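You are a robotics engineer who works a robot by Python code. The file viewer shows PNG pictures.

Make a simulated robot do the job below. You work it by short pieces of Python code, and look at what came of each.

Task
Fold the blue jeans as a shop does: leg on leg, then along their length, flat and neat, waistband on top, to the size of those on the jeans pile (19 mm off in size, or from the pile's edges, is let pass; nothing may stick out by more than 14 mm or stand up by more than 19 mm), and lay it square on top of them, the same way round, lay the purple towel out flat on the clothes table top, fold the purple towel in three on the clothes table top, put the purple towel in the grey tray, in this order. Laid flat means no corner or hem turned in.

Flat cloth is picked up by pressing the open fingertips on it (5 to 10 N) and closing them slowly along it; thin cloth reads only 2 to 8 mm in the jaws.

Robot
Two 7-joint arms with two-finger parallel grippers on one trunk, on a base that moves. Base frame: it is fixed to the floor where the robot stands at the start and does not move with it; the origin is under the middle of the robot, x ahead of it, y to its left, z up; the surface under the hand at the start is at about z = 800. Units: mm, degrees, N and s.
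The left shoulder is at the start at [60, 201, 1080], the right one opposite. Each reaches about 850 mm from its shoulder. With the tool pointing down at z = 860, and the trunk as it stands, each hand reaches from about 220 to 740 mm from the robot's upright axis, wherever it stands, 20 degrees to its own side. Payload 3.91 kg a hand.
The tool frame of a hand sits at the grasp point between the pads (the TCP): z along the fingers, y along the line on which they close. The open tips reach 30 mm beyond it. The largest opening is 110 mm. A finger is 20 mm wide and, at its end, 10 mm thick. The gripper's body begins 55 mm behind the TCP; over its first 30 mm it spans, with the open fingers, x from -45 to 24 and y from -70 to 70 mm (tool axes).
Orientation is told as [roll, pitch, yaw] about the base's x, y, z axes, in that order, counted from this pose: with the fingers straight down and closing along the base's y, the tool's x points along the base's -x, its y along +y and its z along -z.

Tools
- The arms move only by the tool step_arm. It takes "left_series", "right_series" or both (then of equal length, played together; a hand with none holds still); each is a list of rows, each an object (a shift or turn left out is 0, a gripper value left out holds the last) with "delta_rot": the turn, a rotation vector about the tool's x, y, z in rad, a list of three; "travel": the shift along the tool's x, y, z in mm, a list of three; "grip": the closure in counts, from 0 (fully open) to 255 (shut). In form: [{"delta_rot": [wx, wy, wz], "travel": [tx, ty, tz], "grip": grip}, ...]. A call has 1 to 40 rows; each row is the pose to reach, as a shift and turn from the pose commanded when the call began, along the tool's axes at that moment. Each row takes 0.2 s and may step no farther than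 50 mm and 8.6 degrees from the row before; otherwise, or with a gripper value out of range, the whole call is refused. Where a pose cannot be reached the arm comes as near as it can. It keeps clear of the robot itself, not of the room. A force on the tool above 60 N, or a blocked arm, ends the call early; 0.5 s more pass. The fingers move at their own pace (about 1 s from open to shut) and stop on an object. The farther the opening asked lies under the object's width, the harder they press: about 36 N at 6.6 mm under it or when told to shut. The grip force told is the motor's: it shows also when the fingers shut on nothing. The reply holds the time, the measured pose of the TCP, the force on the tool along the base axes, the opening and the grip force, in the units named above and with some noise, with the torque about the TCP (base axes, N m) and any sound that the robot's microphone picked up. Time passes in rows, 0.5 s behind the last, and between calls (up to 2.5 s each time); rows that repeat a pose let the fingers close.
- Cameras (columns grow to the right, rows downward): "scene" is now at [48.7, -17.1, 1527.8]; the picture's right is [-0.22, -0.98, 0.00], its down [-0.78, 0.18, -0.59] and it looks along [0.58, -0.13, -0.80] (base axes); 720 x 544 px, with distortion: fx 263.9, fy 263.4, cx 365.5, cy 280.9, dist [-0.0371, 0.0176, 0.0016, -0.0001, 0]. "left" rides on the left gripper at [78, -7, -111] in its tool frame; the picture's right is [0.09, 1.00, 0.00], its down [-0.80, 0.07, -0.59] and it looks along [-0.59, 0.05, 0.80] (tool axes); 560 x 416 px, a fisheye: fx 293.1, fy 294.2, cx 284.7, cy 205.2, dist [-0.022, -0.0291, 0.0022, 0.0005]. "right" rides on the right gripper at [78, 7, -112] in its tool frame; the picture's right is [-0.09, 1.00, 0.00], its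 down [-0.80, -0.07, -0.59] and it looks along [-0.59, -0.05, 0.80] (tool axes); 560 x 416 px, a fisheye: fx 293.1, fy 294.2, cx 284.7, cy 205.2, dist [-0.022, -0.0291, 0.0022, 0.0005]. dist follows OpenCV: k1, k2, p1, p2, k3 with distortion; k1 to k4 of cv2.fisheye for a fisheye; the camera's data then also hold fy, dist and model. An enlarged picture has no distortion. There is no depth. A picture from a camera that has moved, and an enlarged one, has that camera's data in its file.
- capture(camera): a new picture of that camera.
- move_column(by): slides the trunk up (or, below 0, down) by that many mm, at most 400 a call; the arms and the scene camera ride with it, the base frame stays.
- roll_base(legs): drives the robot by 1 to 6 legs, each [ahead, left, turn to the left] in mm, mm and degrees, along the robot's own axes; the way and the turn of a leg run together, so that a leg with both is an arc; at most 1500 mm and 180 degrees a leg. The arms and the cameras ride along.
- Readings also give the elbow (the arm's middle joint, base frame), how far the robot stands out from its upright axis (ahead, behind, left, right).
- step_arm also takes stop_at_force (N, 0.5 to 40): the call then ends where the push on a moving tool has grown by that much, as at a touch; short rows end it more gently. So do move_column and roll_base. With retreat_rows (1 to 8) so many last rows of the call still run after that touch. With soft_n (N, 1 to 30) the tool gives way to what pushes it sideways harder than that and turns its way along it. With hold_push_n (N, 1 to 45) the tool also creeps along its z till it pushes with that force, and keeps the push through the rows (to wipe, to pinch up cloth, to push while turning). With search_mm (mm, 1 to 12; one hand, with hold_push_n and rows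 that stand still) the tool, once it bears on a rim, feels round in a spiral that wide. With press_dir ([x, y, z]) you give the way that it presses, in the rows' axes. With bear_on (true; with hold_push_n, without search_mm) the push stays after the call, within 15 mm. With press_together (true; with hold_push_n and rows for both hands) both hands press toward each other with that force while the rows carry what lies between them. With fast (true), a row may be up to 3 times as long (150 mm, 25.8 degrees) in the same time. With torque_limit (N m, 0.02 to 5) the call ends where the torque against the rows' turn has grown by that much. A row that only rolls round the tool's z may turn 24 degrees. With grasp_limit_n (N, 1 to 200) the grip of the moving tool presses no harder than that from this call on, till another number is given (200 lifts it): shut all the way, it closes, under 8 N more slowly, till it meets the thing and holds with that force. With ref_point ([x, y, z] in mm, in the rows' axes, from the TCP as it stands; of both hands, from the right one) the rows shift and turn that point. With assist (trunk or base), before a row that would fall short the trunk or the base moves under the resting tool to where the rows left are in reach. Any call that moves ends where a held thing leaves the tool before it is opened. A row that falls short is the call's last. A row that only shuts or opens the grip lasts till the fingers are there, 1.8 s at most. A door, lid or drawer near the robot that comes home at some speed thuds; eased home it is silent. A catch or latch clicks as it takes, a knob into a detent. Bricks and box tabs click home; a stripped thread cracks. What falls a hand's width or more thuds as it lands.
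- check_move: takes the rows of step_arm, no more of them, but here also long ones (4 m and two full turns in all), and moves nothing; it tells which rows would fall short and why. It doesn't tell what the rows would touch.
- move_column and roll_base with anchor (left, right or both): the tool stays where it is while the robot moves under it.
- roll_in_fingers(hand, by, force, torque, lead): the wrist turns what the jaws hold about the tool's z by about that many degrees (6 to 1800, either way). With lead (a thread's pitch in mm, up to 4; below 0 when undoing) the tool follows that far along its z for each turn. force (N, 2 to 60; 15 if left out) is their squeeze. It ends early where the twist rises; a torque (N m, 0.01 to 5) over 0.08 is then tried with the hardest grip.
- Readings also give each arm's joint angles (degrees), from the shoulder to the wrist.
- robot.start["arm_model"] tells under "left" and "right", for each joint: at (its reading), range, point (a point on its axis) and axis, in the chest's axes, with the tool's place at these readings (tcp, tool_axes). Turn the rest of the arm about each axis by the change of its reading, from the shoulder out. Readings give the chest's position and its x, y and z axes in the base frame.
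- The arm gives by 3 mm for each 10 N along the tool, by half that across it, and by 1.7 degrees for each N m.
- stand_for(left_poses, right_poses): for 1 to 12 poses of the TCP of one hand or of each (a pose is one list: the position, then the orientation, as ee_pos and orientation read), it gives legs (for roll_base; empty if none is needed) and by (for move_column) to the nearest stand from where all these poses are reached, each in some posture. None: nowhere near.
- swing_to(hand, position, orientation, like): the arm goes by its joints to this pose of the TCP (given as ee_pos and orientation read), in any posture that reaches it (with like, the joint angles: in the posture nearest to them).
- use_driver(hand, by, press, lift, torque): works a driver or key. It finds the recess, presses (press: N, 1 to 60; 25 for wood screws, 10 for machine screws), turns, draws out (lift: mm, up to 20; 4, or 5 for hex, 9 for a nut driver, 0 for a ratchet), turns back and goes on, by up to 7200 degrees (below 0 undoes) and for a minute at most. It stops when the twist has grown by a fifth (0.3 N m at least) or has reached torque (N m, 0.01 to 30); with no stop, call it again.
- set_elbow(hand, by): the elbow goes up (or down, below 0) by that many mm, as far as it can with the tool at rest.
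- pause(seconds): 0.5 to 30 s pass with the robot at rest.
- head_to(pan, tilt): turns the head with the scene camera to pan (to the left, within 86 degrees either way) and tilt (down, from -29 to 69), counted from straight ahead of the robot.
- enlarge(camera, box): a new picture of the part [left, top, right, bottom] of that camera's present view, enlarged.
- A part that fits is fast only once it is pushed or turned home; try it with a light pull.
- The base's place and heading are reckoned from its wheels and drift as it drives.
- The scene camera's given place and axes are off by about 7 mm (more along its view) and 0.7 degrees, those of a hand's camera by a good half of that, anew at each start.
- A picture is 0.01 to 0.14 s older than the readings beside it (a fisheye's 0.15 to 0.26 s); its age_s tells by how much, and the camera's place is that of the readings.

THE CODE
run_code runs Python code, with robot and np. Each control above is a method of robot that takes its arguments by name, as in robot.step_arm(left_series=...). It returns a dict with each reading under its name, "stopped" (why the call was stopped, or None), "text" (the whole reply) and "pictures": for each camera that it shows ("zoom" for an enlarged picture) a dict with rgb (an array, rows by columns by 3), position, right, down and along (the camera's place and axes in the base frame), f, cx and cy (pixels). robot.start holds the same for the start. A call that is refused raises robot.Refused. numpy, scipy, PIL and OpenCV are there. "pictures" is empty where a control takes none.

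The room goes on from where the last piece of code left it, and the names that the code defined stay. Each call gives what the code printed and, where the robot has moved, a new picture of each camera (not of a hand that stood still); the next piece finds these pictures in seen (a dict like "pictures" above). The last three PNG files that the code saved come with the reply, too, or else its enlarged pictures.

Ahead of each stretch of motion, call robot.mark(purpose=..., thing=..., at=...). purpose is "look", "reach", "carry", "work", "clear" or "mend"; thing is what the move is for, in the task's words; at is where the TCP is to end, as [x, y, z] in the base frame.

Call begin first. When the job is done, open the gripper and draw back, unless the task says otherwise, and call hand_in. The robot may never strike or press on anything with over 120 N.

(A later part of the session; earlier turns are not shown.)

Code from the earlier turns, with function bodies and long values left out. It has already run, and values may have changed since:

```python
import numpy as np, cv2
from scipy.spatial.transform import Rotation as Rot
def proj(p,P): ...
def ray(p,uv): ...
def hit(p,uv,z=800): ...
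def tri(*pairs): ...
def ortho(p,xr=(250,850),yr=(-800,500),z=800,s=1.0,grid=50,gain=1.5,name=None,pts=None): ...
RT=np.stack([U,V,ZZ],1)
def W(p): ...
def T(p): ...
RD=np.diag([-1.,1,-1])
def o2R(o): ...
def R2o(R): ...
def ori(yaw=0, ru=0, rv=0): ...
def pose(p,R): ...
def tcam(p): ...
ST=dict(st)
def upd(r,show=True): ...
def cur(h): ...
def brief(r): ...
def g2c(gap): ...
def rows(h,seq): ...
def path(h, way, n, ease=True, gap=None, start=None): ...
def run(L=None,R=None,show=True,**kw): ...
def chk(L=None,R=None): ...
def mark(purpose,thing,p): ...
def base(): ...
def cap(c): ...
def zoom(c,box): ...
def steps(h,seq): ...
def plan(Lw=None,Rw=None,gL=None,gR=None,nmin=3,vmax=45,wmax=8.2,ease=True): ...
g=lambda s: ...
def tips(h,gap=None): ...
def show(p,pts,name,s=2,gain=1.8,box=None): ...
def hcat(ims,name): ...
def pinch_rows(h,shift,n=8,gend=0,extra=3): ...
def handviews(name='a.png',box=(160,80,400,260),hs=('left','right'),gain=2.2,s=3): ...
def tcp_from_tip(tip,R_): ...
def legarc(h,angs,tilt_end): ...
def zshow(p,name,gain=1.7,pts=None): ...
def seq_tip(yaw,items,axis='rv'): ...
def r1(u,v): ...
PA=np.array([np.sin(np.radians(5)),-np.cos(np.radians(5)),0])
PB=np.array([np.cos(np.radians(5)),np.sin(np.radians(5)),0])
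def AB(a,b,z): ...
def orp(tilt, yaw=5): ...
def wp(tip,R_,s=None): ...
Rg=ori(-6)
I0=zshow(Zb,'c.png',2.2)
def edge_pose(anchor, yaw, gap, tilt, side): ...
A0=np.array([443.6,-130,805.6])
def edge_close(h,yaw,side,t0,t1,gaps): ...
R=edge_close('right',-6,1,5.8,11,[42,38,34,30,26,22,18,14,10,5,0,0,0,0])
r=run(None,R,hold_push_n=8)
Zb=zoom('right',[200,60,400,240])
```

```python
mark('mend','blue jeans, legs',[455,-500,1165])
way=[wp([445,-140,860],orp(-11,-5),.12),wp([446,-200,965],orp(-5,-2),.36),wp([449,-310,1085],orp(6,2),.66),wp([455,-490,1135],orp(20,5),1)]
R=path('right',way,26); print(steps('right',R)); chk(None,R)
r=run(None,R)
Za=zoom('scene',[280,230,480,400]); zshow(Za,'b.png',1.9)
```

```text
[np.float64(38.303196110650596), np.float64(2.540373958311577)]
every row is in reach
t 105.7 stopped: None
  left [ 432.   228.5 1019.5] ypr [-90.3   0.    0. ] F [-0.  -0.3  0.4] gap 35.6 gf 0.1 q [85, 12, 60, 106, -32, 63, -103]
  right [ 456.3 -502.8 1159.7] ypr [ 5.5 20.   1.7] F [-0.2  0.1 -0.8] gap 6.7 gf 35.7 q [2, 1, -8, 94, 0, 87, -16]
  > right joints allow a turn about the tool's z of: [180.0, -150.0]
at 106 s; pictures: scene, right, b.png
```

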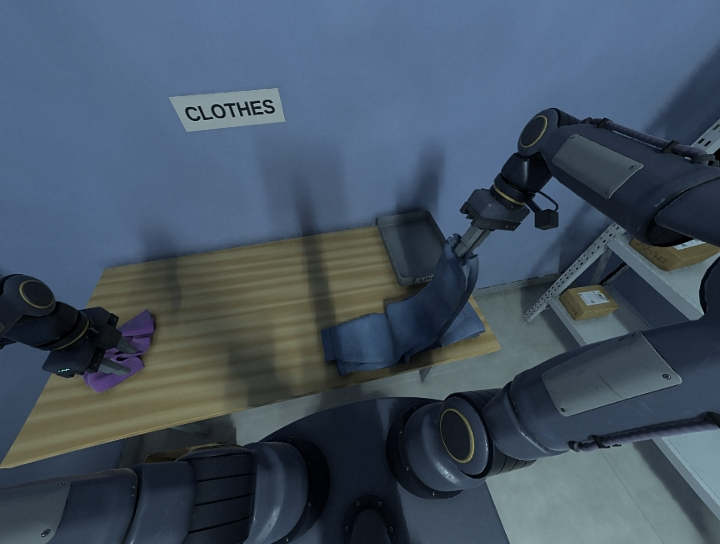

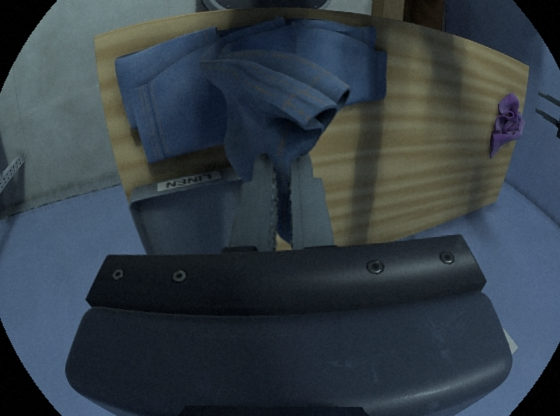

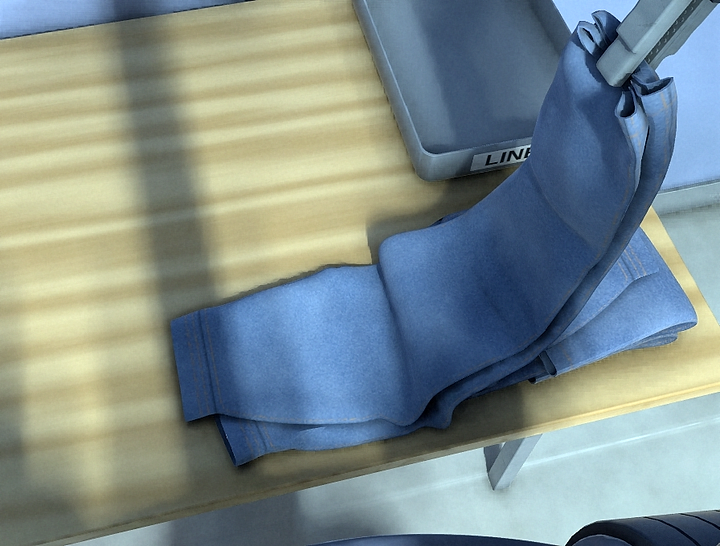

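```python
mark('reach','blue jeans, upper waist corner',[432,-168,833])
r=upd(robot.roll_base(legs=[[0,-245,0]],anchor='right')); print(base())
S8=cap('scene')
ortho(S8,xr=(320,600),yr=(-690,-100),z=805,s=2.2,name='a.png',grid=20,gain=2)
```

```text
t 111.4 stopped: None
  left [ 430.2  -11.3 1019.5] ypr [-90.1   0.    0. ] F [-0.  -0.3  0.1] gap 35.6 gf 0.0 q [85, 12, 60, 106, -32, 63, -103]
  right [ 457.1 -496.7 1159.8] ypr [ 5.7 20.   1.7] F [-0.2 -0.  -0.9] gap 6.7 gf 36.1 q [-20, 11, 11, 99, -1, 72, 26]
(array([  94.8, -453. ]), 0.0)
at 112 s; pictures: scene, right, left, a.png
```

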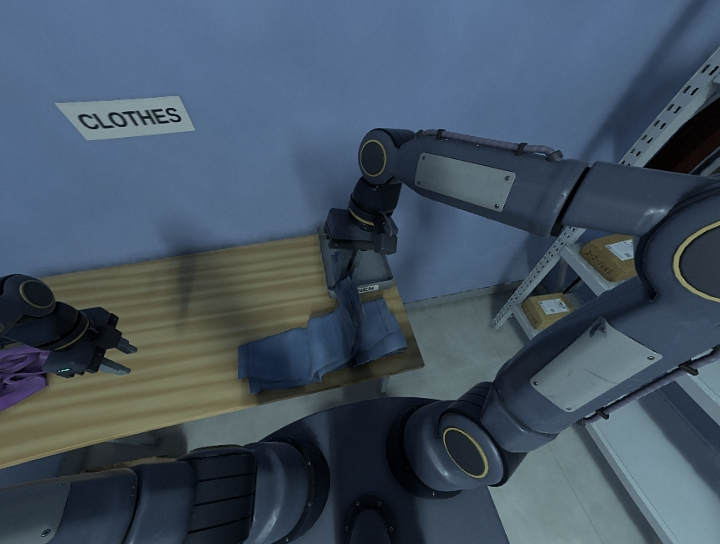

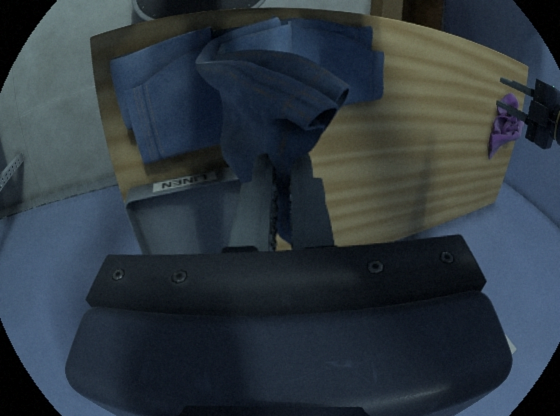

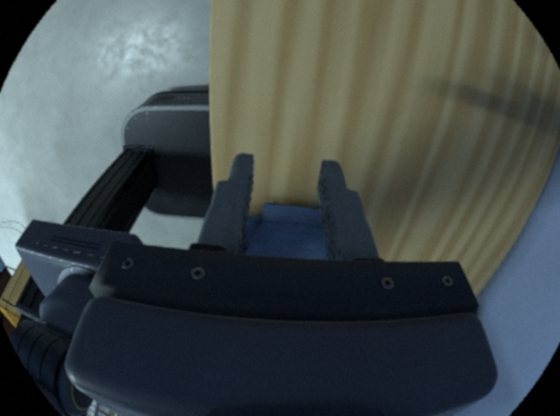

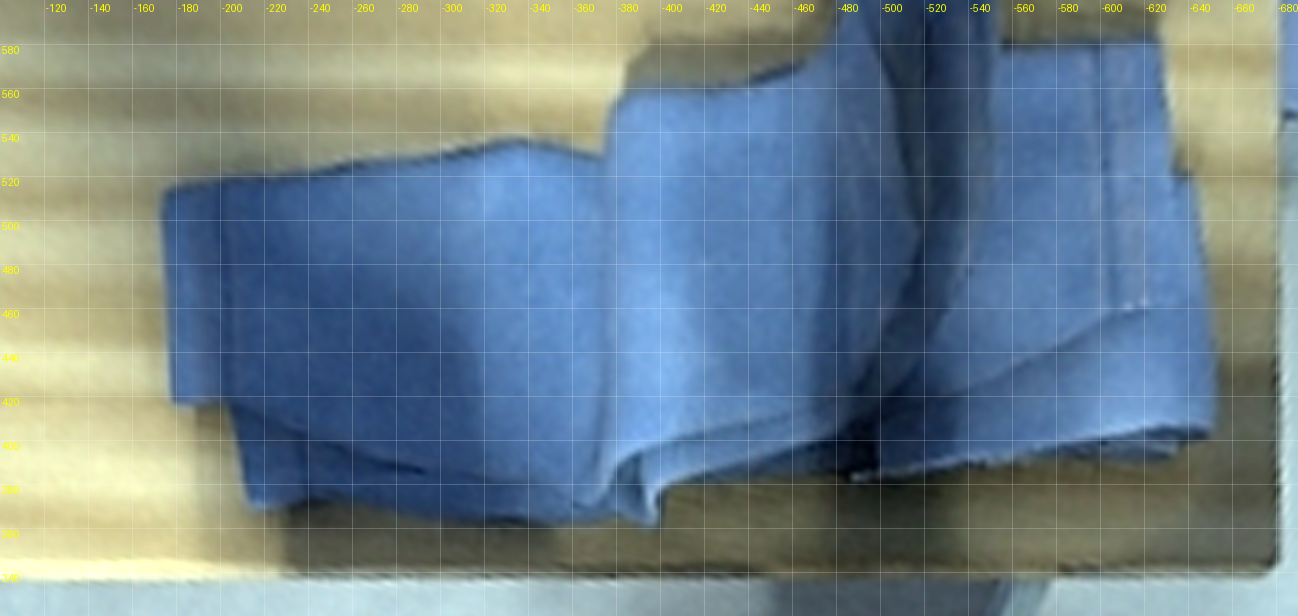

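```python
pL=np.array([433,-176,868.])
L,_=plan([(pL+[0,25,45],ori(-90),.75),(pL,ori(-90),1)],None,nmin=11)
r=run(L,None)
L8=cap('left')
ortho(L8,xr=(340,560),yr=(-300,-110),z=804,s=4,name='a.png',grid=20,gain=2,pts=tips('left'))
Zc=zoom('left',[150,60,450,260]); zshow(Zc,'b.png',2.2)
```

```text
t 114.3 stopped: None
  left [ 432.9 -176.3  868.3] ypr [-90.1   0.    0.1] F [ 0.2 -0.1  0.2] gap 35.6 gf 0.1 q [50, 34, 43, 127, -69, 46, -45]
  right [ 457.1 -496.6 1159.7] ypr [ 5.7 20.   1.8] F [-0.1 -0.  -0.8] gap 6.7 gf 36.1 q [-20, 11, 11, 99, -1, 72, 26]
  > left joints allow a turn about the tool's z of: [130.0, -340.0]
at 114 s; pictures: scene, left, a.png, b.png
```

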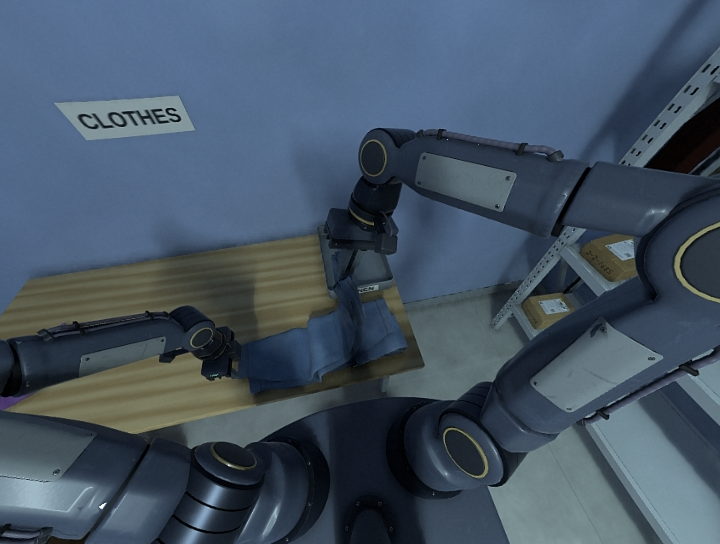

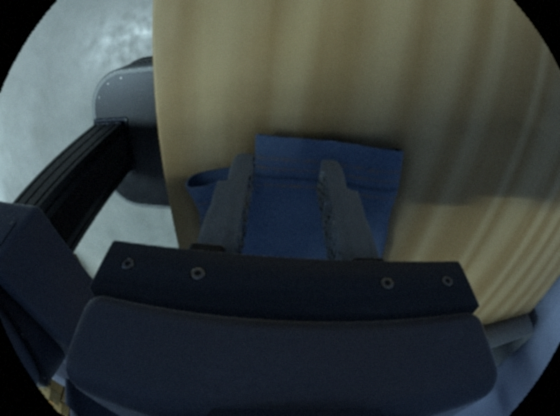

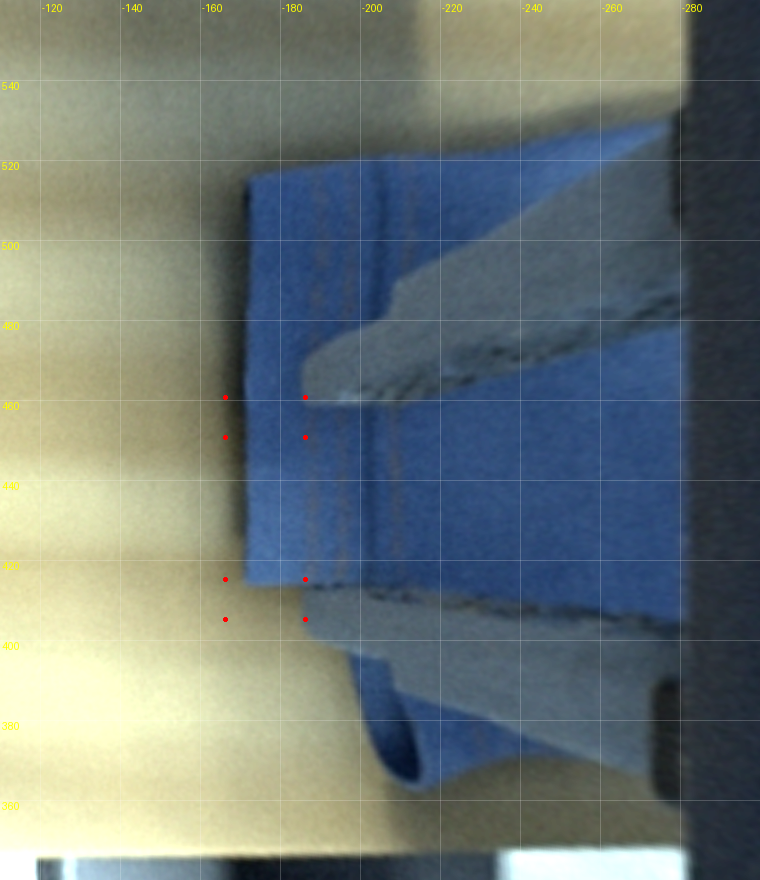

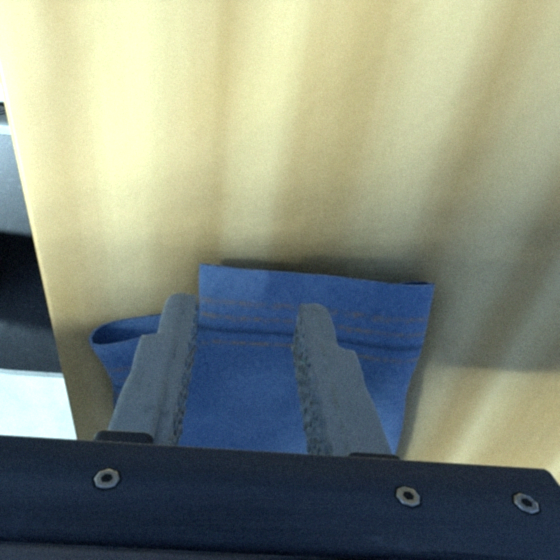

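```python
A0=np.array([446,-175,803.]); 
p1,R1_=edge_pose(A0+[0,0,11],-90,35.6,3.5,-1)
L,_=plan([(p1,R1_)],None,nmin=4); run(L,None,show=False)
r=run([(p1,R1_,None)]*7,None,hold_push_n=7); print(tips('left').round(1)[[0,4]],r['left_ft_torque'])
L=edge_close('left',-90,-1,3.5,6,[31,27,23,19,15,10,5,0,0,0,0])
r=run(L,None,hold_push_n=7)
Zc=zoom('left',[150,60,450,260]); zshow(Zc,'b.png',2.2)
```

```text
t 117.1 stopped: None
  left [ 427.1 -175.4  833.9] ypr [-90.1   0.2  -3.8] F [-0.6 -0.9  4.9] gap 35.6 gf 0.0 q [48, 38, 36, 130, -85, 39, -32]
  right [ 457.  -496.7 1159.6] ypr [ 5.7 20.   1.8] F [-0.2 -0.1 -0.8] gap 6.7 gf 35.9 q [-20, 11, 11, 99, -1, 72, 26]
  > left joints allow a turn about the tool's z of: [140.0, -350.0]
[[ 411.4 -185.3  802.8]
 [ 446.9 -185.3  805.1]] [-0.07, -0.08, -0.03]
t 119.9 stopped: None
  left [ 440.3 -175.3  834.2] ypr [-89.7  -0.1  -5.9] F [-0.8 -0.3  5. ] gap 4.5 gf 35.5 q [48, 39, 36, 129, -87, 38, -31]
  right [ 457.  -496.8 1159.7] ypr [ 5.7 20.   1.8] F [-0.1 -0.  -0.9] gap 6.7 gf 35.6 q [-20, 11, 11, 99, -1, 72, 26]
  > left joints allow a turn about the tool's z of: [140.0, -200.0]
at 120 s; pictures: scene, left, b.png
```

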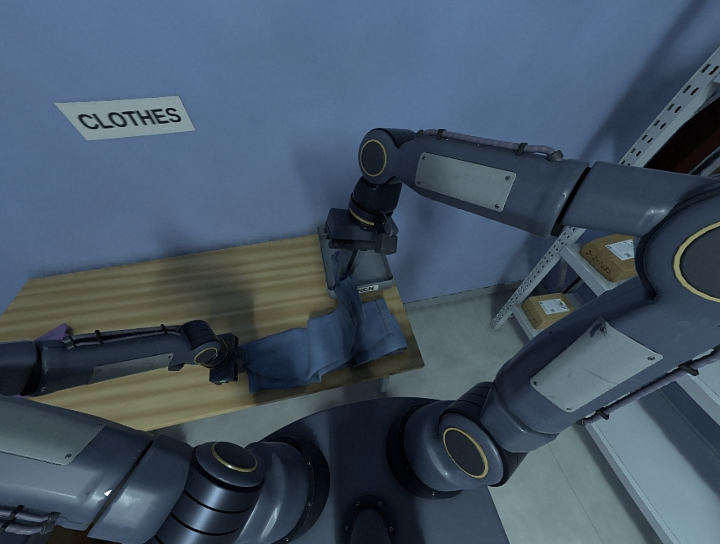

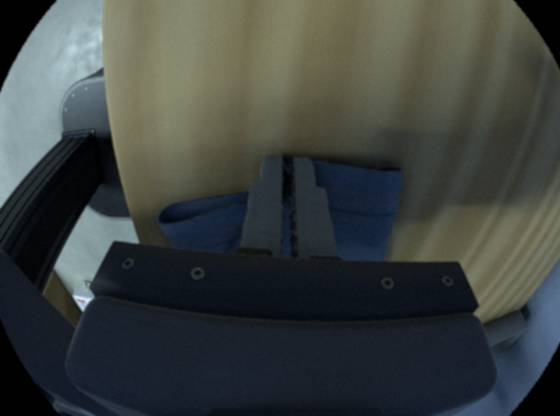

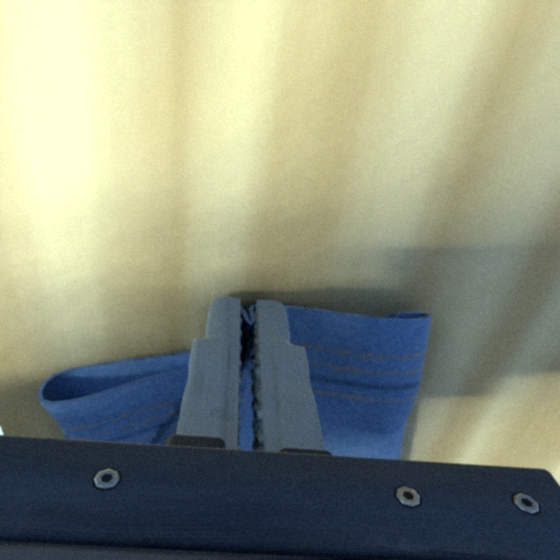

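```python
mark('mend','blue jeans, upper waist corner',[393,-202,848])
def oy(yaw,tilt=0): return RT@Rot.from_euler('xz',[tilt,yaw],degrees=True).as_matrix()@RD
way=[wp([436,-179,832],oy(-88,8),.3),wp([412,-193,836],oy(-82,12),.68),wp([393,-202,820],oy(-78,14),1)]
L=path('left',way,11); print(steps('left',L)); chk(L,None)
r=run(L,None)
Zc=zoom('left',[150,60,450,260]); zshow(Zc,'b.png',2.2)
Za=zoom('scene',[215,290,375,410]); zshow(Za,'a.png',2.1)
```

```text
[np.float64(13.566641385893972), np.float64(2.9159849928315618)]
every row is in reach
t 122.4 stopped: None
  left [ 386.2 -203.3  847.6] ypr [-78.5   2.8 -13.4] F [0.1 0.1 0.3] gap 4.5 gf 35.9 q [48, 36, 38, 146, -115, 42, 13]
  right [ 457.1 -496.6 1159.7] ypr [ 5.7 20.   1.8] F [-0.3  0.  -0.9] gap 6.7 gf 36.1 q [-20, 11, 11, 99, -1, 72, 26]
  > left joints allow a turn about the tool's z of: [240.0, -190.0]
at 122 s; pictures: scene, left, b.png, a.png
```

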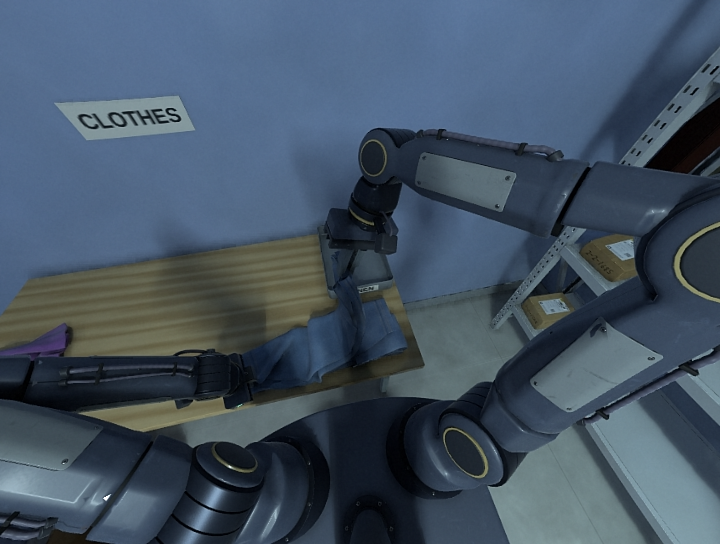

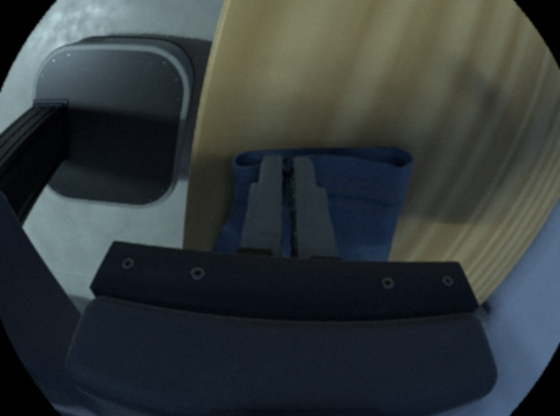

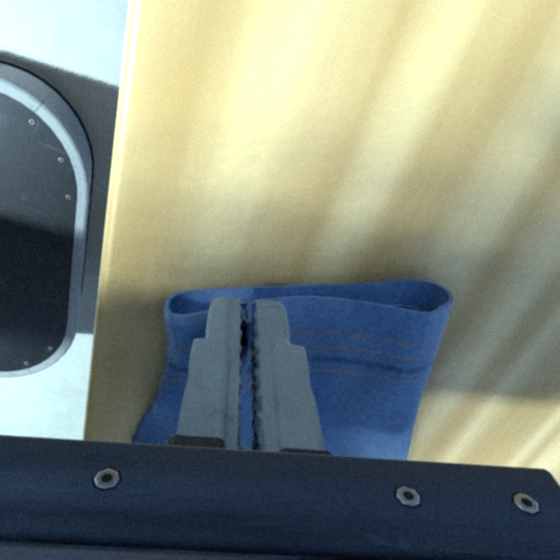

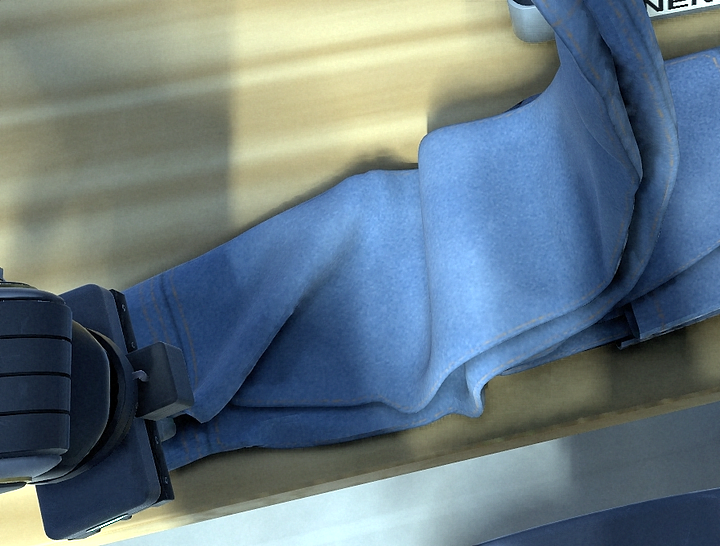

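```python
p,R_=cur('left')
r=run([(p,R_,None)]*8,None,hold_push_n=10,bear_on=True)
way=[wp(AB(650,385,1090),orp(35),.55),wp(AB(765,385,1000),orp(50),1)]
R=path('right',way,14); print(steps('right',R)); chk(None,R)
r=run(None,R)
R=path('right',[wp(AB(820,385,1000),orp(50))],11,ease=False)
r=run(None,R,stop_at_force=3)
Za=zoom('scene',[215,270,475,410]); zshow(Za,'a.png',2.1)
```

```text
t 124.2 stopped: None
  left [ 388.6 -203.   835.7] ypr [-78.5   2.8 -13.4] F [-1.7  0.2  8.5] gap 4.5 gf 35.6 q [48, 40, 36, 145, -118, 43, 15]
  right [ 456.9 -496.8 1159.6] ypr [ 5.7 20.   1.8] F [-0.2 -0.  -0.8] gap 6.7 gf 36.2 q [-20, 11, 11, 99, -1, 72, 26]
  > left joints allow a turn about the tool's z of: [240.0, -200.0]
[np.float64(35.1813454131661), np.float64(3.6802639252674925)]
every row is in reach
t 127.6 stopped: None
  left [ 388.9 -203.3  835.6] ypr [-78.5   2.9 -13.4] F [-1.9  0.7  9.7] gap 4.5 gf 36.2 q [48, 40, 36, 145, -118, 43, 15]
  right [ 452.  -751.3 1019. ] ypr [ 7.6 49.7  5.7] F [-0.1  1.  -1.1] gap 6.2 gf 35.6 q [22, 20, -16, 102, 26, 82, -51]
  > right joints allow a turn about the tool's z of: [250.0, -130.0]
t 129.9 stopped: stopped in row 8 (right hand): the force on the tool changed by as much as was asked; the commanded pose now lies on the row's line, as far along as the tool got
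  left [ 389.6 -204.3  835.6] ypr [-78.7   2.7 -13.5] F [-0.4 -1.3  8.8] gap 4.5 gf 36.0 q [48, 40, 36, 145, -119, 43, 15]
  right [ 455.  -783.  1018.5] ypr [ 7.6 49.7  5.7] F [-0.5  2.1 -1.4] gap 6.2 gf 36.4 q [25, 22, -16, 97, 25, 86, -53]
  > right joints allow a turn about the tool's z of: [250.0, -130.0]
  > stopped in row 8 (right hand): the force on the tool changed by as much as was asked; the commanded pose now lies on the row's line, as far along as the tool got
at 130 s; pictures: scene, right, left, a.png
```

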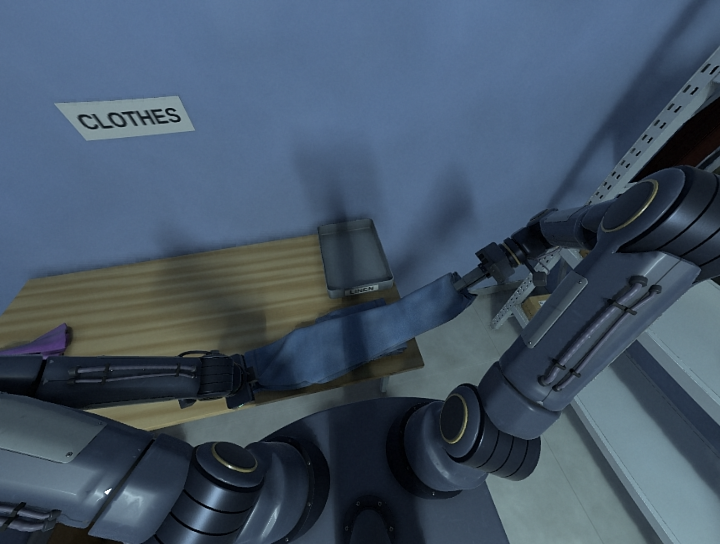

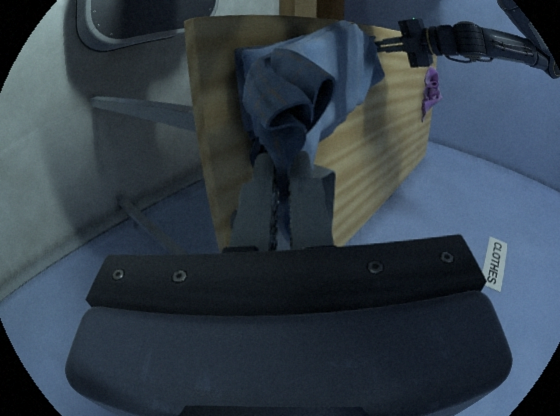

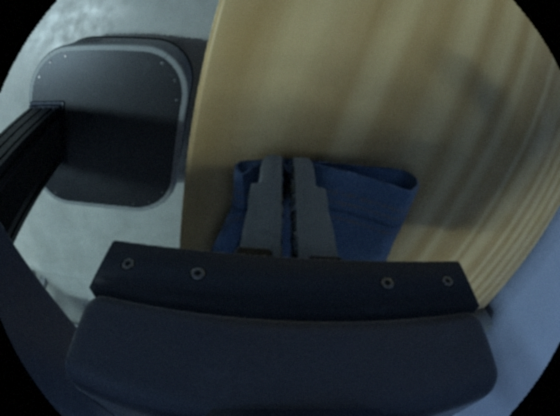

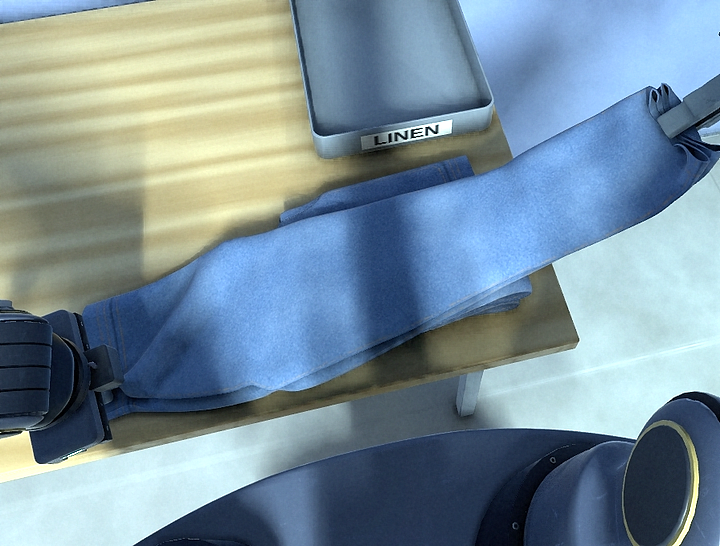

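```python
Za=zoom('scene',[235,315,355,405]); zshow(Za,'a.png',2.2)
Zb=zoom('scene',[340,260,490,375]); zshow(Zb,'b.png',1.9)
Zc=zoom('right',[220,10,400,190]); zshow(Zc,'c.png',2.2)
```

```text
at 131 s; pictures: a.png, b.png, c.png
```

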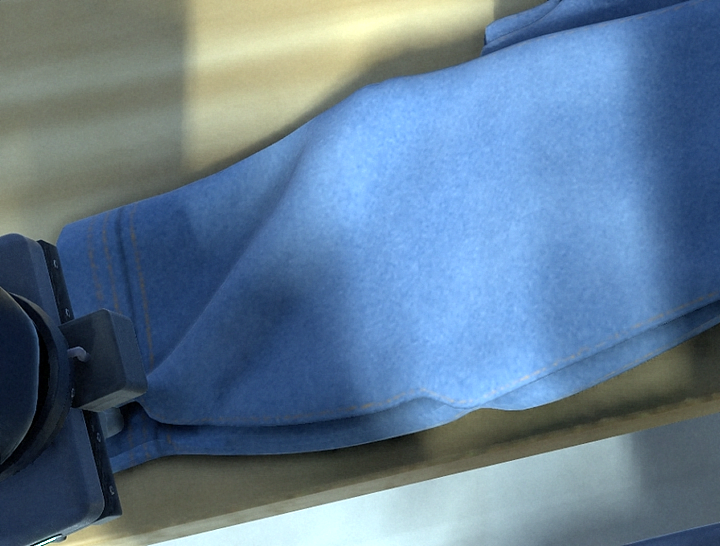

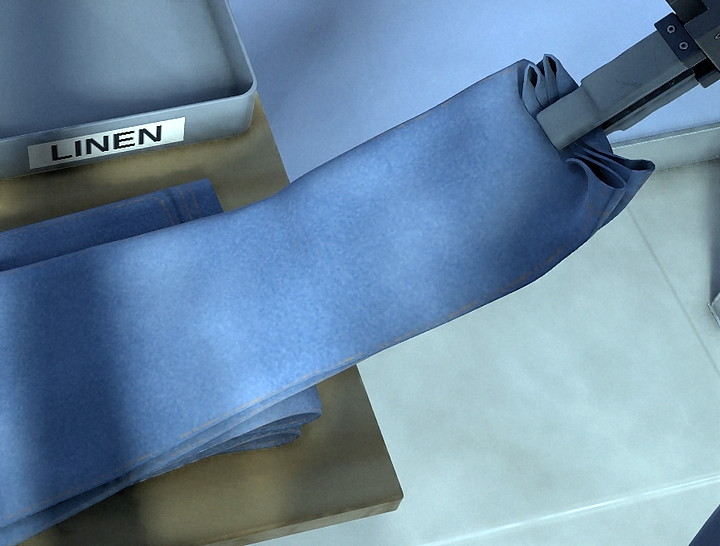

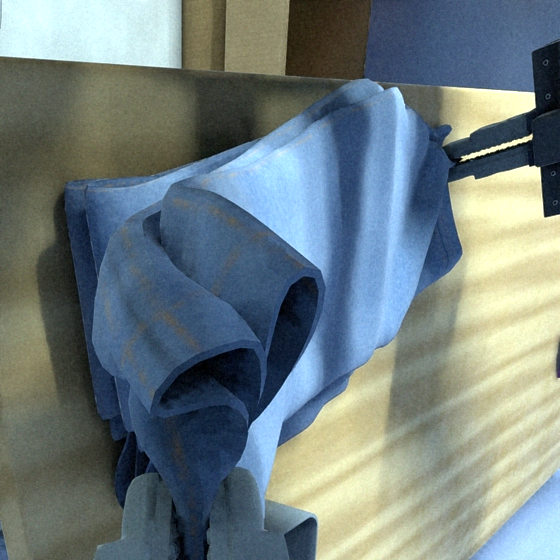

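```python
mark('mend','blue jeans, smooth the upper leg',tcp_from_tip(AB(520,372,858),orp(-25)))
way=[wp(AB(700,381,1015),orp(24),.33),wp(AB(590,375,965),orp(-6),.7),wp(AB(520,372,872),orp(-25),1)]
_,R=plan(None,way,nmin=18); print(len(R)); chk(None,R)
r=run(None,R)
Za=zoom('scene',[235,290,435,410]); zshow(Za,'a.png',2.1)
```

```text
18
every row is in reach
t 134.8 stopped: None
  left [ 389.5 -203.9  835.5] ypr [-78.4   2.9 -13.7] F [-0.5 -2.8  9.5] gap 4.5 gf 35.9 q [48, 40, 36, 145, -119, 44, 16]
  right [ 414.2 -472.7  901.4] ypr [  5.5 -24.6  -2.4] F [-0.  -0.4  0.3] gap 5.9 gf 36.4 q [-46, 51, -1, 111, -38, 57, 71]
  > right joints allow a turn about the tool's z of: [170.0, -270.0]
at 135 s; pictures: scene, right, a.png
```

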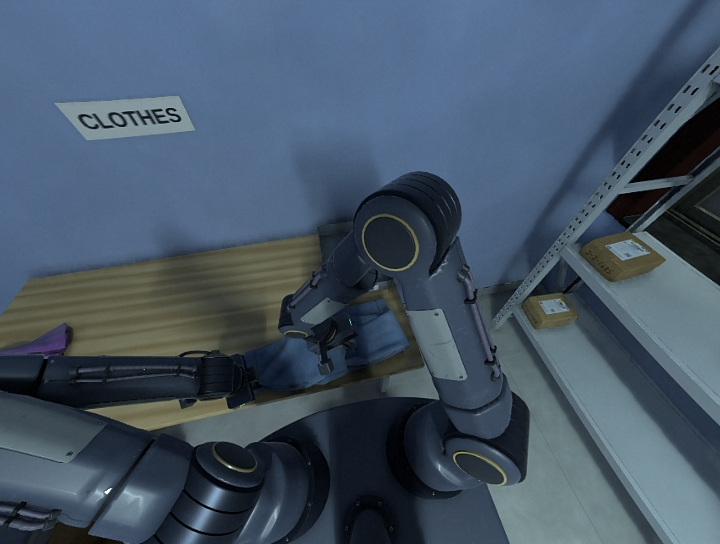

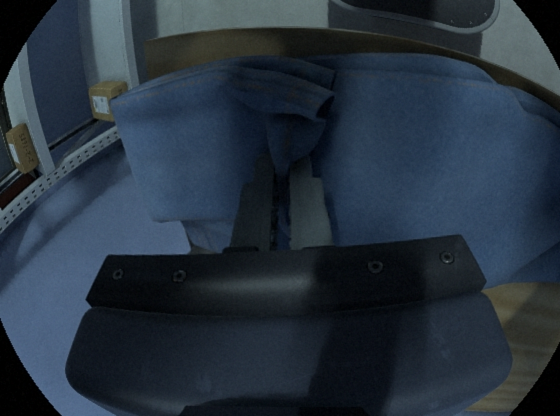

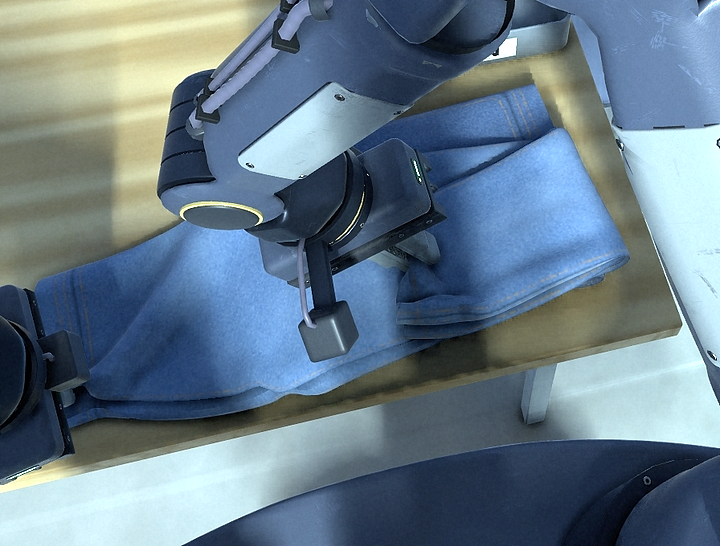

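```python
def down(h): return [float(a) for a in cur(h)[1].T@np.array([0,0,-1.])]
p,R_=cur('right')
r=run(None,[(p+[0,0,-4*min(i,2)],R_,None) for i in range(1,9)],hold_push_n=4,press_dir=down('right'))
print(tips('right').round(1)[[0,1,4,5]])
p,R_=cur('right')
r=run(None,[(p+PA*5*i,R_,None) for i in range(1,11)],hold_push_n=4,press_dir=down('right'))
Za=zoom('scene',[235,290,435,410]); zshow(Za,'a.png',2.1)
```

```text
t 136.5 stopped: None
  left [ 389.6 -203.8  835.5] ypr [-78.4   2.8 -13.7] F [-0.5 -2.8  9.6] gap 4.5 gf 36.2 q [48, 40, 36, 145, -119, 44, 16]
  right [ 413.6 -471.9  896.5] ypr [  5.5 -24.6  -2.3] F [-0.   0.1  2.1] gap 5.9 gf 35.7 q [-46, 52, -1, 111, -38, 57, 72]
  > right joints allow a turn about the tool's z of: [170.0, -270.0]
[[ 424.9 -486.2  870.5]
 [ 425.7 -495.3  874.7]
 [ 424.5 -480.9  868. ]
 [ 423.7 -471.8  863.8]]
t 139.0 stopped: None
  left [ 389.6 -203.8  835.5] ypr [-78.4   2.8 -13.7] F [-0.5 -2.8  9.5] gap 4.5 gf 35.4 q [48, 40, 36, 145, -119, 44, 16]
  right [ 418.4 -522.5  894.8] ypr [  5.5 -24.5  -2.3] F [0.1 1.3 1.2] gap 5.9 gf 36.1 q [-42, 47, -5, 118, -42, 52, 70]
  > right joints allow a turn about the tool's z of: [180.0, -260.0]
at 139 s; pictures: scene, right, a.png
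```

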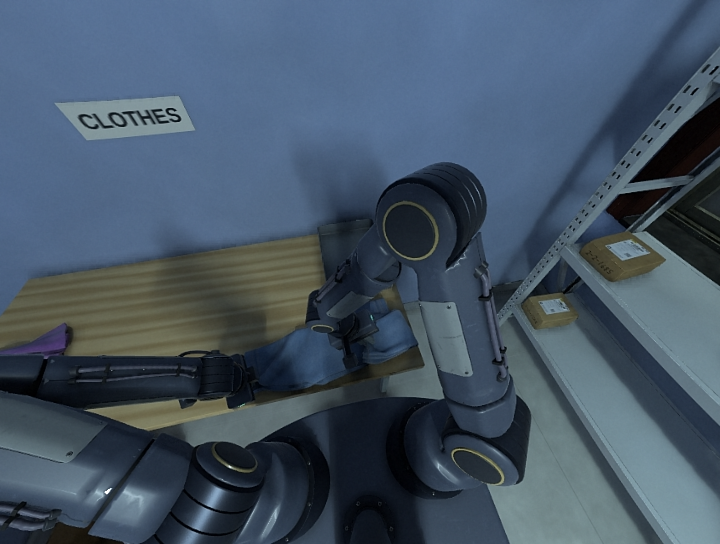

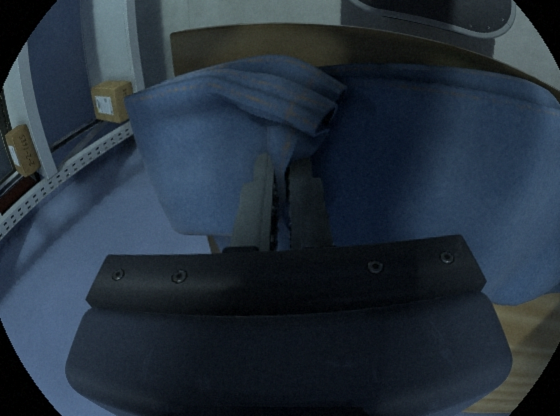

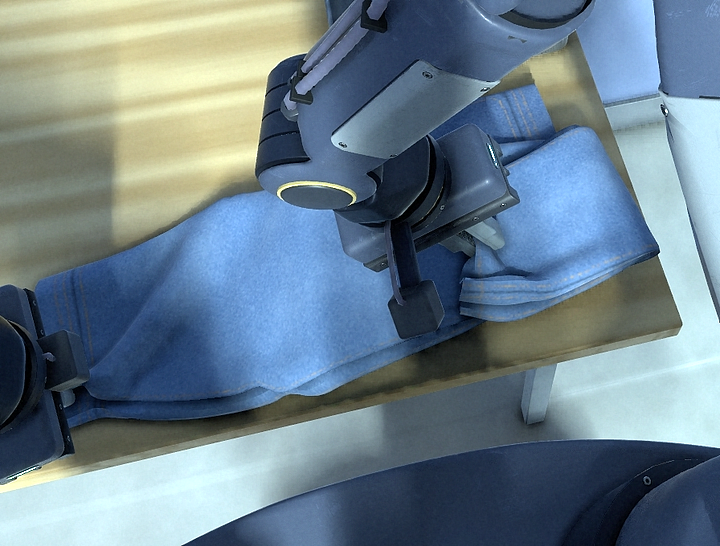

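```python
p,R_=cur('right')
r=run(None,[(p+[0,0,-1.5*min(i,2)],R_,None) for i in range(1,7)],hold_push_n=6,press_dir=down('right'))
p,R_=cur('right')
r=run(None,[(p+PA*5*i,R_,None) for i in range(1,10)],hold_push_n=6,press_dir=down('right'))
Za=zoom('scene',[235,290,445,410]); zshow(Za,'a.png',2.1)
Zc=zoom('right',[200,30,400,210]); zshow(Zc,'c.png',2.4)
```

```text
t 140.4 stopped: None
  left [ 389.6 -203.8  835.5] ypr [-78.4   2.7 -13.6] F [-0.7 -2.8  9.7] gap 4.5 gf 35.9 q [48, 40, 36, 145, -119, 44, 15]
  right [ 418.2 -522.2  891.9] ypr [  5.5 -24.6  -2.4] F [0.3 0.9 4.1] gap 5.9 gf 36.4 q [-42, 48, -5, 118, -42, 52, 70]
  > right joints allow a turn about the tool's z of: [180.0, -260.0]
t 142.7 stopped: None
  left [ 389.6 -203.7  835.5] ypr [-78.4   2.8 -13.7] F [-0.6 -2.9  9.7] gap 4.5 gf 35.6 q [48, 40, 36, 145, -119, 44, 15]
  right [ 422.2 -565.7  891.6] ypr [  5.5 -24.5  -2.4] F [-0.7  2.8  4.8] gap 5.9 gf 36.2 q [-39, 44, -8, 122, -46, 48, 68]
  > right joints allow a turn about the tool's z of: [190.0, -260.0]
at 143 s; pictures: scene, right, a.png, c.png
```

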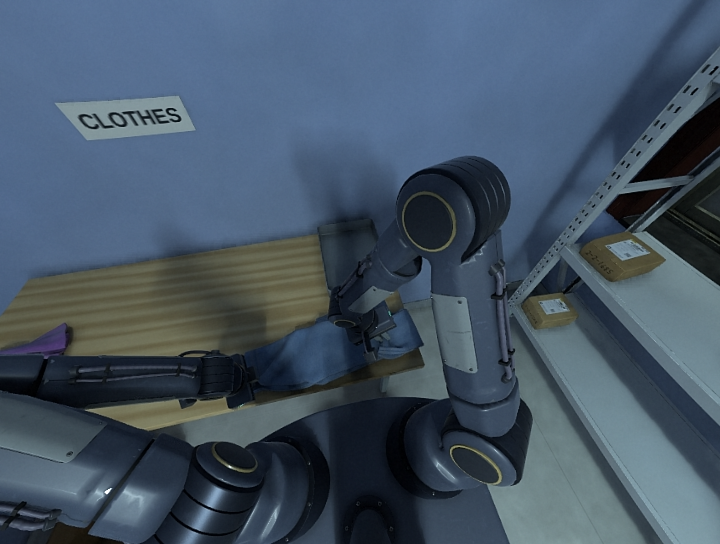

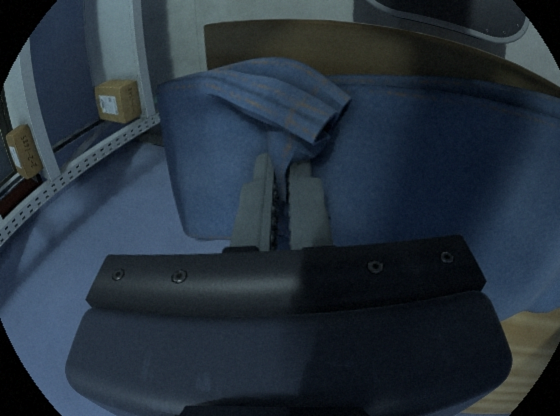

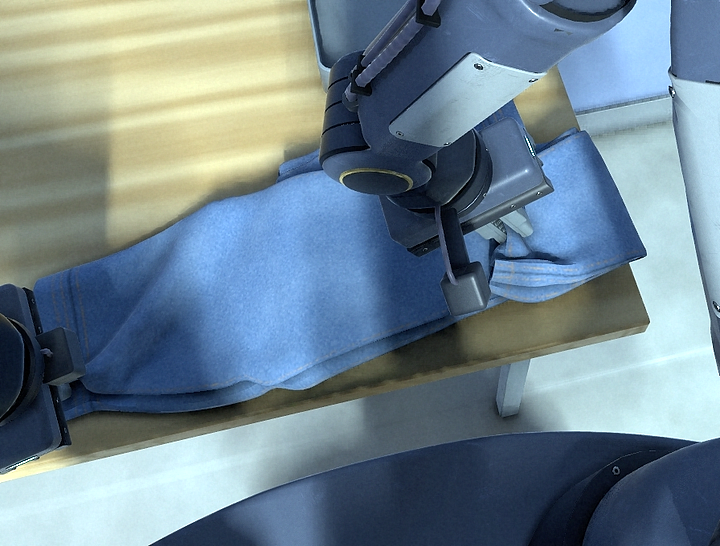

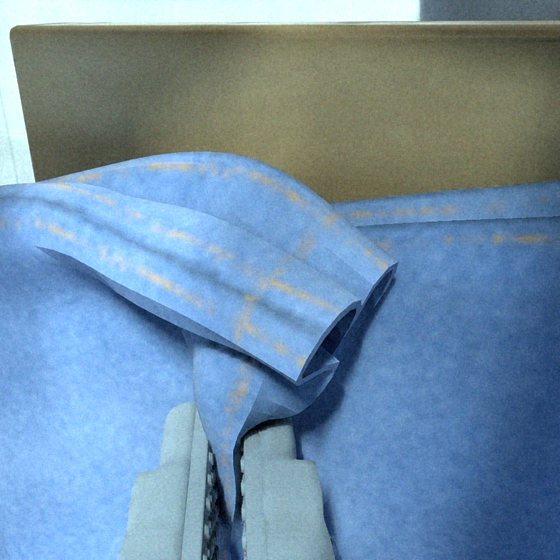

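```python
tipc=cur('right')[0]+30*(RT.T@cur('right')[1])[:,2]; print(tipc, tipc@PA, tipc@PB)
way=[wp(AB(608,372,885),orp(-36),.5),wp(AB(600,374,872),orp(-47),1)]
_,R=plan(None,way,nmin=7); chk(None,R); run(None,R,show=False)
p,R_=cur('right')
r=run(None,[(p+[0,0,-2.5*min(i,2)],R_,None) for i in range(1,8)],hold_push_n=6,press_dir=down('right'))
print(tips('right').round(1)[[0,1,4,5]])
p,R_=cur('right')
r=run(None,[(p+PA*4*i,R_,None) for i in range(1,9)],hold_push_n=6,press_dir=down('right'))
Za=zoom('scene',[235,290,445,410]); zshow(Za,'a.png',2.1)
Zc=zoom('right',[200,30,400,210]); zshow(Zc,'c.png',2.4)
```

```text
[ 423.37861771 -578.10889855  864.32295827] 612.8088975481922 371.3820238092347
every row is in reach
t 146.1 stopped: None
  left [ 389.6 -203.8  835.5] ypr [-78.4   2.8 -13.7] F [-0.4 -2.9  9.5] gap 4.5 gf 36.3 q [48, 40, 36, 145, -119, 44, 16]
  right [ 422.8 -544.9  886.7] ypr [  7.3 -46.9  -5.2] F [ 0.5 -0.7  4.2] gap 5.6 gf 36.2 q [-49, 60, -10, 111, -44, 67, 75]
  > right joints allow a turn about the tool's z of: [150.0, -270.0]
[[ 434.8 -567.8  868.3]
 [ 435.4 -574.6  875.6]
 [ 434.5 -564.   864.2]
 [ 433.9 -557.2  856.9]]
t 148.1 stopped: None
  left [ 389.7 -203.6  835.5] ypr [-78.4   2.8 -13.7] F [-0.5 -2.9  9.6] gap 4.5 gf 35.6 q [48, 40, 36, 145, -119, 44, 15]
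  right [ 426.3 -574.2  886.6] ypr [  7.3 -46.6  -5.1] F [-0.8  3.9  4.8] gap 5.6 gf 36.0 q [-48, 58, -12, 115, -47, 63, 74]
  > right joints allow a turn about the tool's z of: [160.0, -270.0]
at 148 s; pictures: scene, right, a.png, c.png
```

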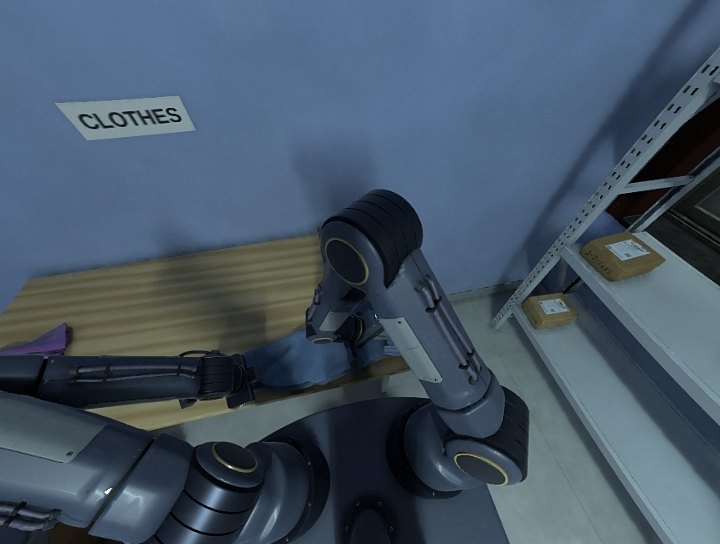

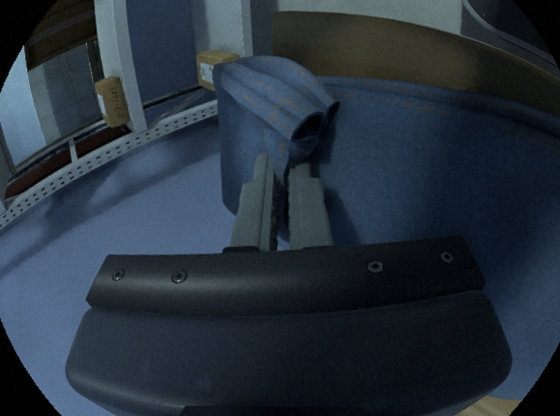

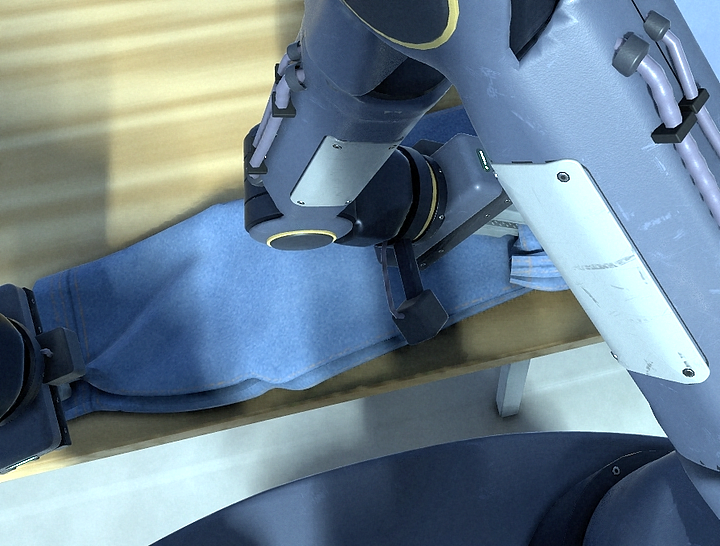

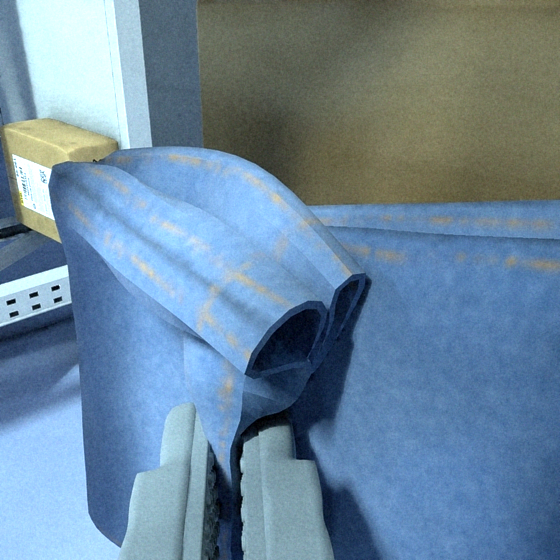

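```python
mark('clear','blue jeans, waist corner',[440,-150,900])
p,R_=cur('left'); tipL=p+30*(RT.T@R_)[:,2]; print(tipL)
A=tipL+np.array([2,0.4,4])
L=[edge_pose(A+[0,0,dz],-78.4,g,t,-1)+(g2,) for dz,g,t,g2 in [(0,4.5,11,0),(1,12,8,16),(3,22,5,26),(5,32,2,36),(8,40,0,44),(14,44,0,46)]]
L+=path('left',[(np.array([392,-192,885.]),ori(-70),.35),(np.array([430,-150,905.]),ori(-35),1)],11,gap=46,start=L[-1][:2])
R=path('right',[wp(AB(640,378,900),orp(-38),.3),wp(AB(680,385,975),orp(-5),1)],len(L))
print(steps('left',L),steps('right',R)); chk(L,R)
r=run(L,R)
Za=zoom('scene',[225,290,445,410]); zshow(Za,'a.png',2.1)
L9=cap('left')
ortho(L9,xr=(330,580),yr=(-420,-120),z=806,s=3,name='b.png',grid=20,gain=2)
```

```text
[ 396.79162096 -202.17956773  806.39117255]
[np.float64(13.634848762507712), np.float64(8.275285392813156)] [np.float64(13.648267209790646), np.float64(4.703255751080601)]
every row is in reach
t 151.8 stopped: None
  left [ 429.5 -149.2  902.6] ypr [-34.9   0.1   0.3] F [-0.1 -0.5 -0.2] gap 46.8 gf 0.1 q [49, 24, 37, 126, -54, 44, -6]
  right [ 442.5 -642.7 1004. ] ypr [ 5.4 -5.6 -0.7] F [ 0.   0.  -0.7] gap 5.6 gf 36.7 q [-22, 13, -9, 122, -29, 54, 26]
  > left joints allow a turn about the tool's z of: [180.0, -290.0]
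  > right joints allow a turn about the tool's z of: [150.0, -200.0]
at 152 s; pictures: scene, right, left, a.png, b.png
```

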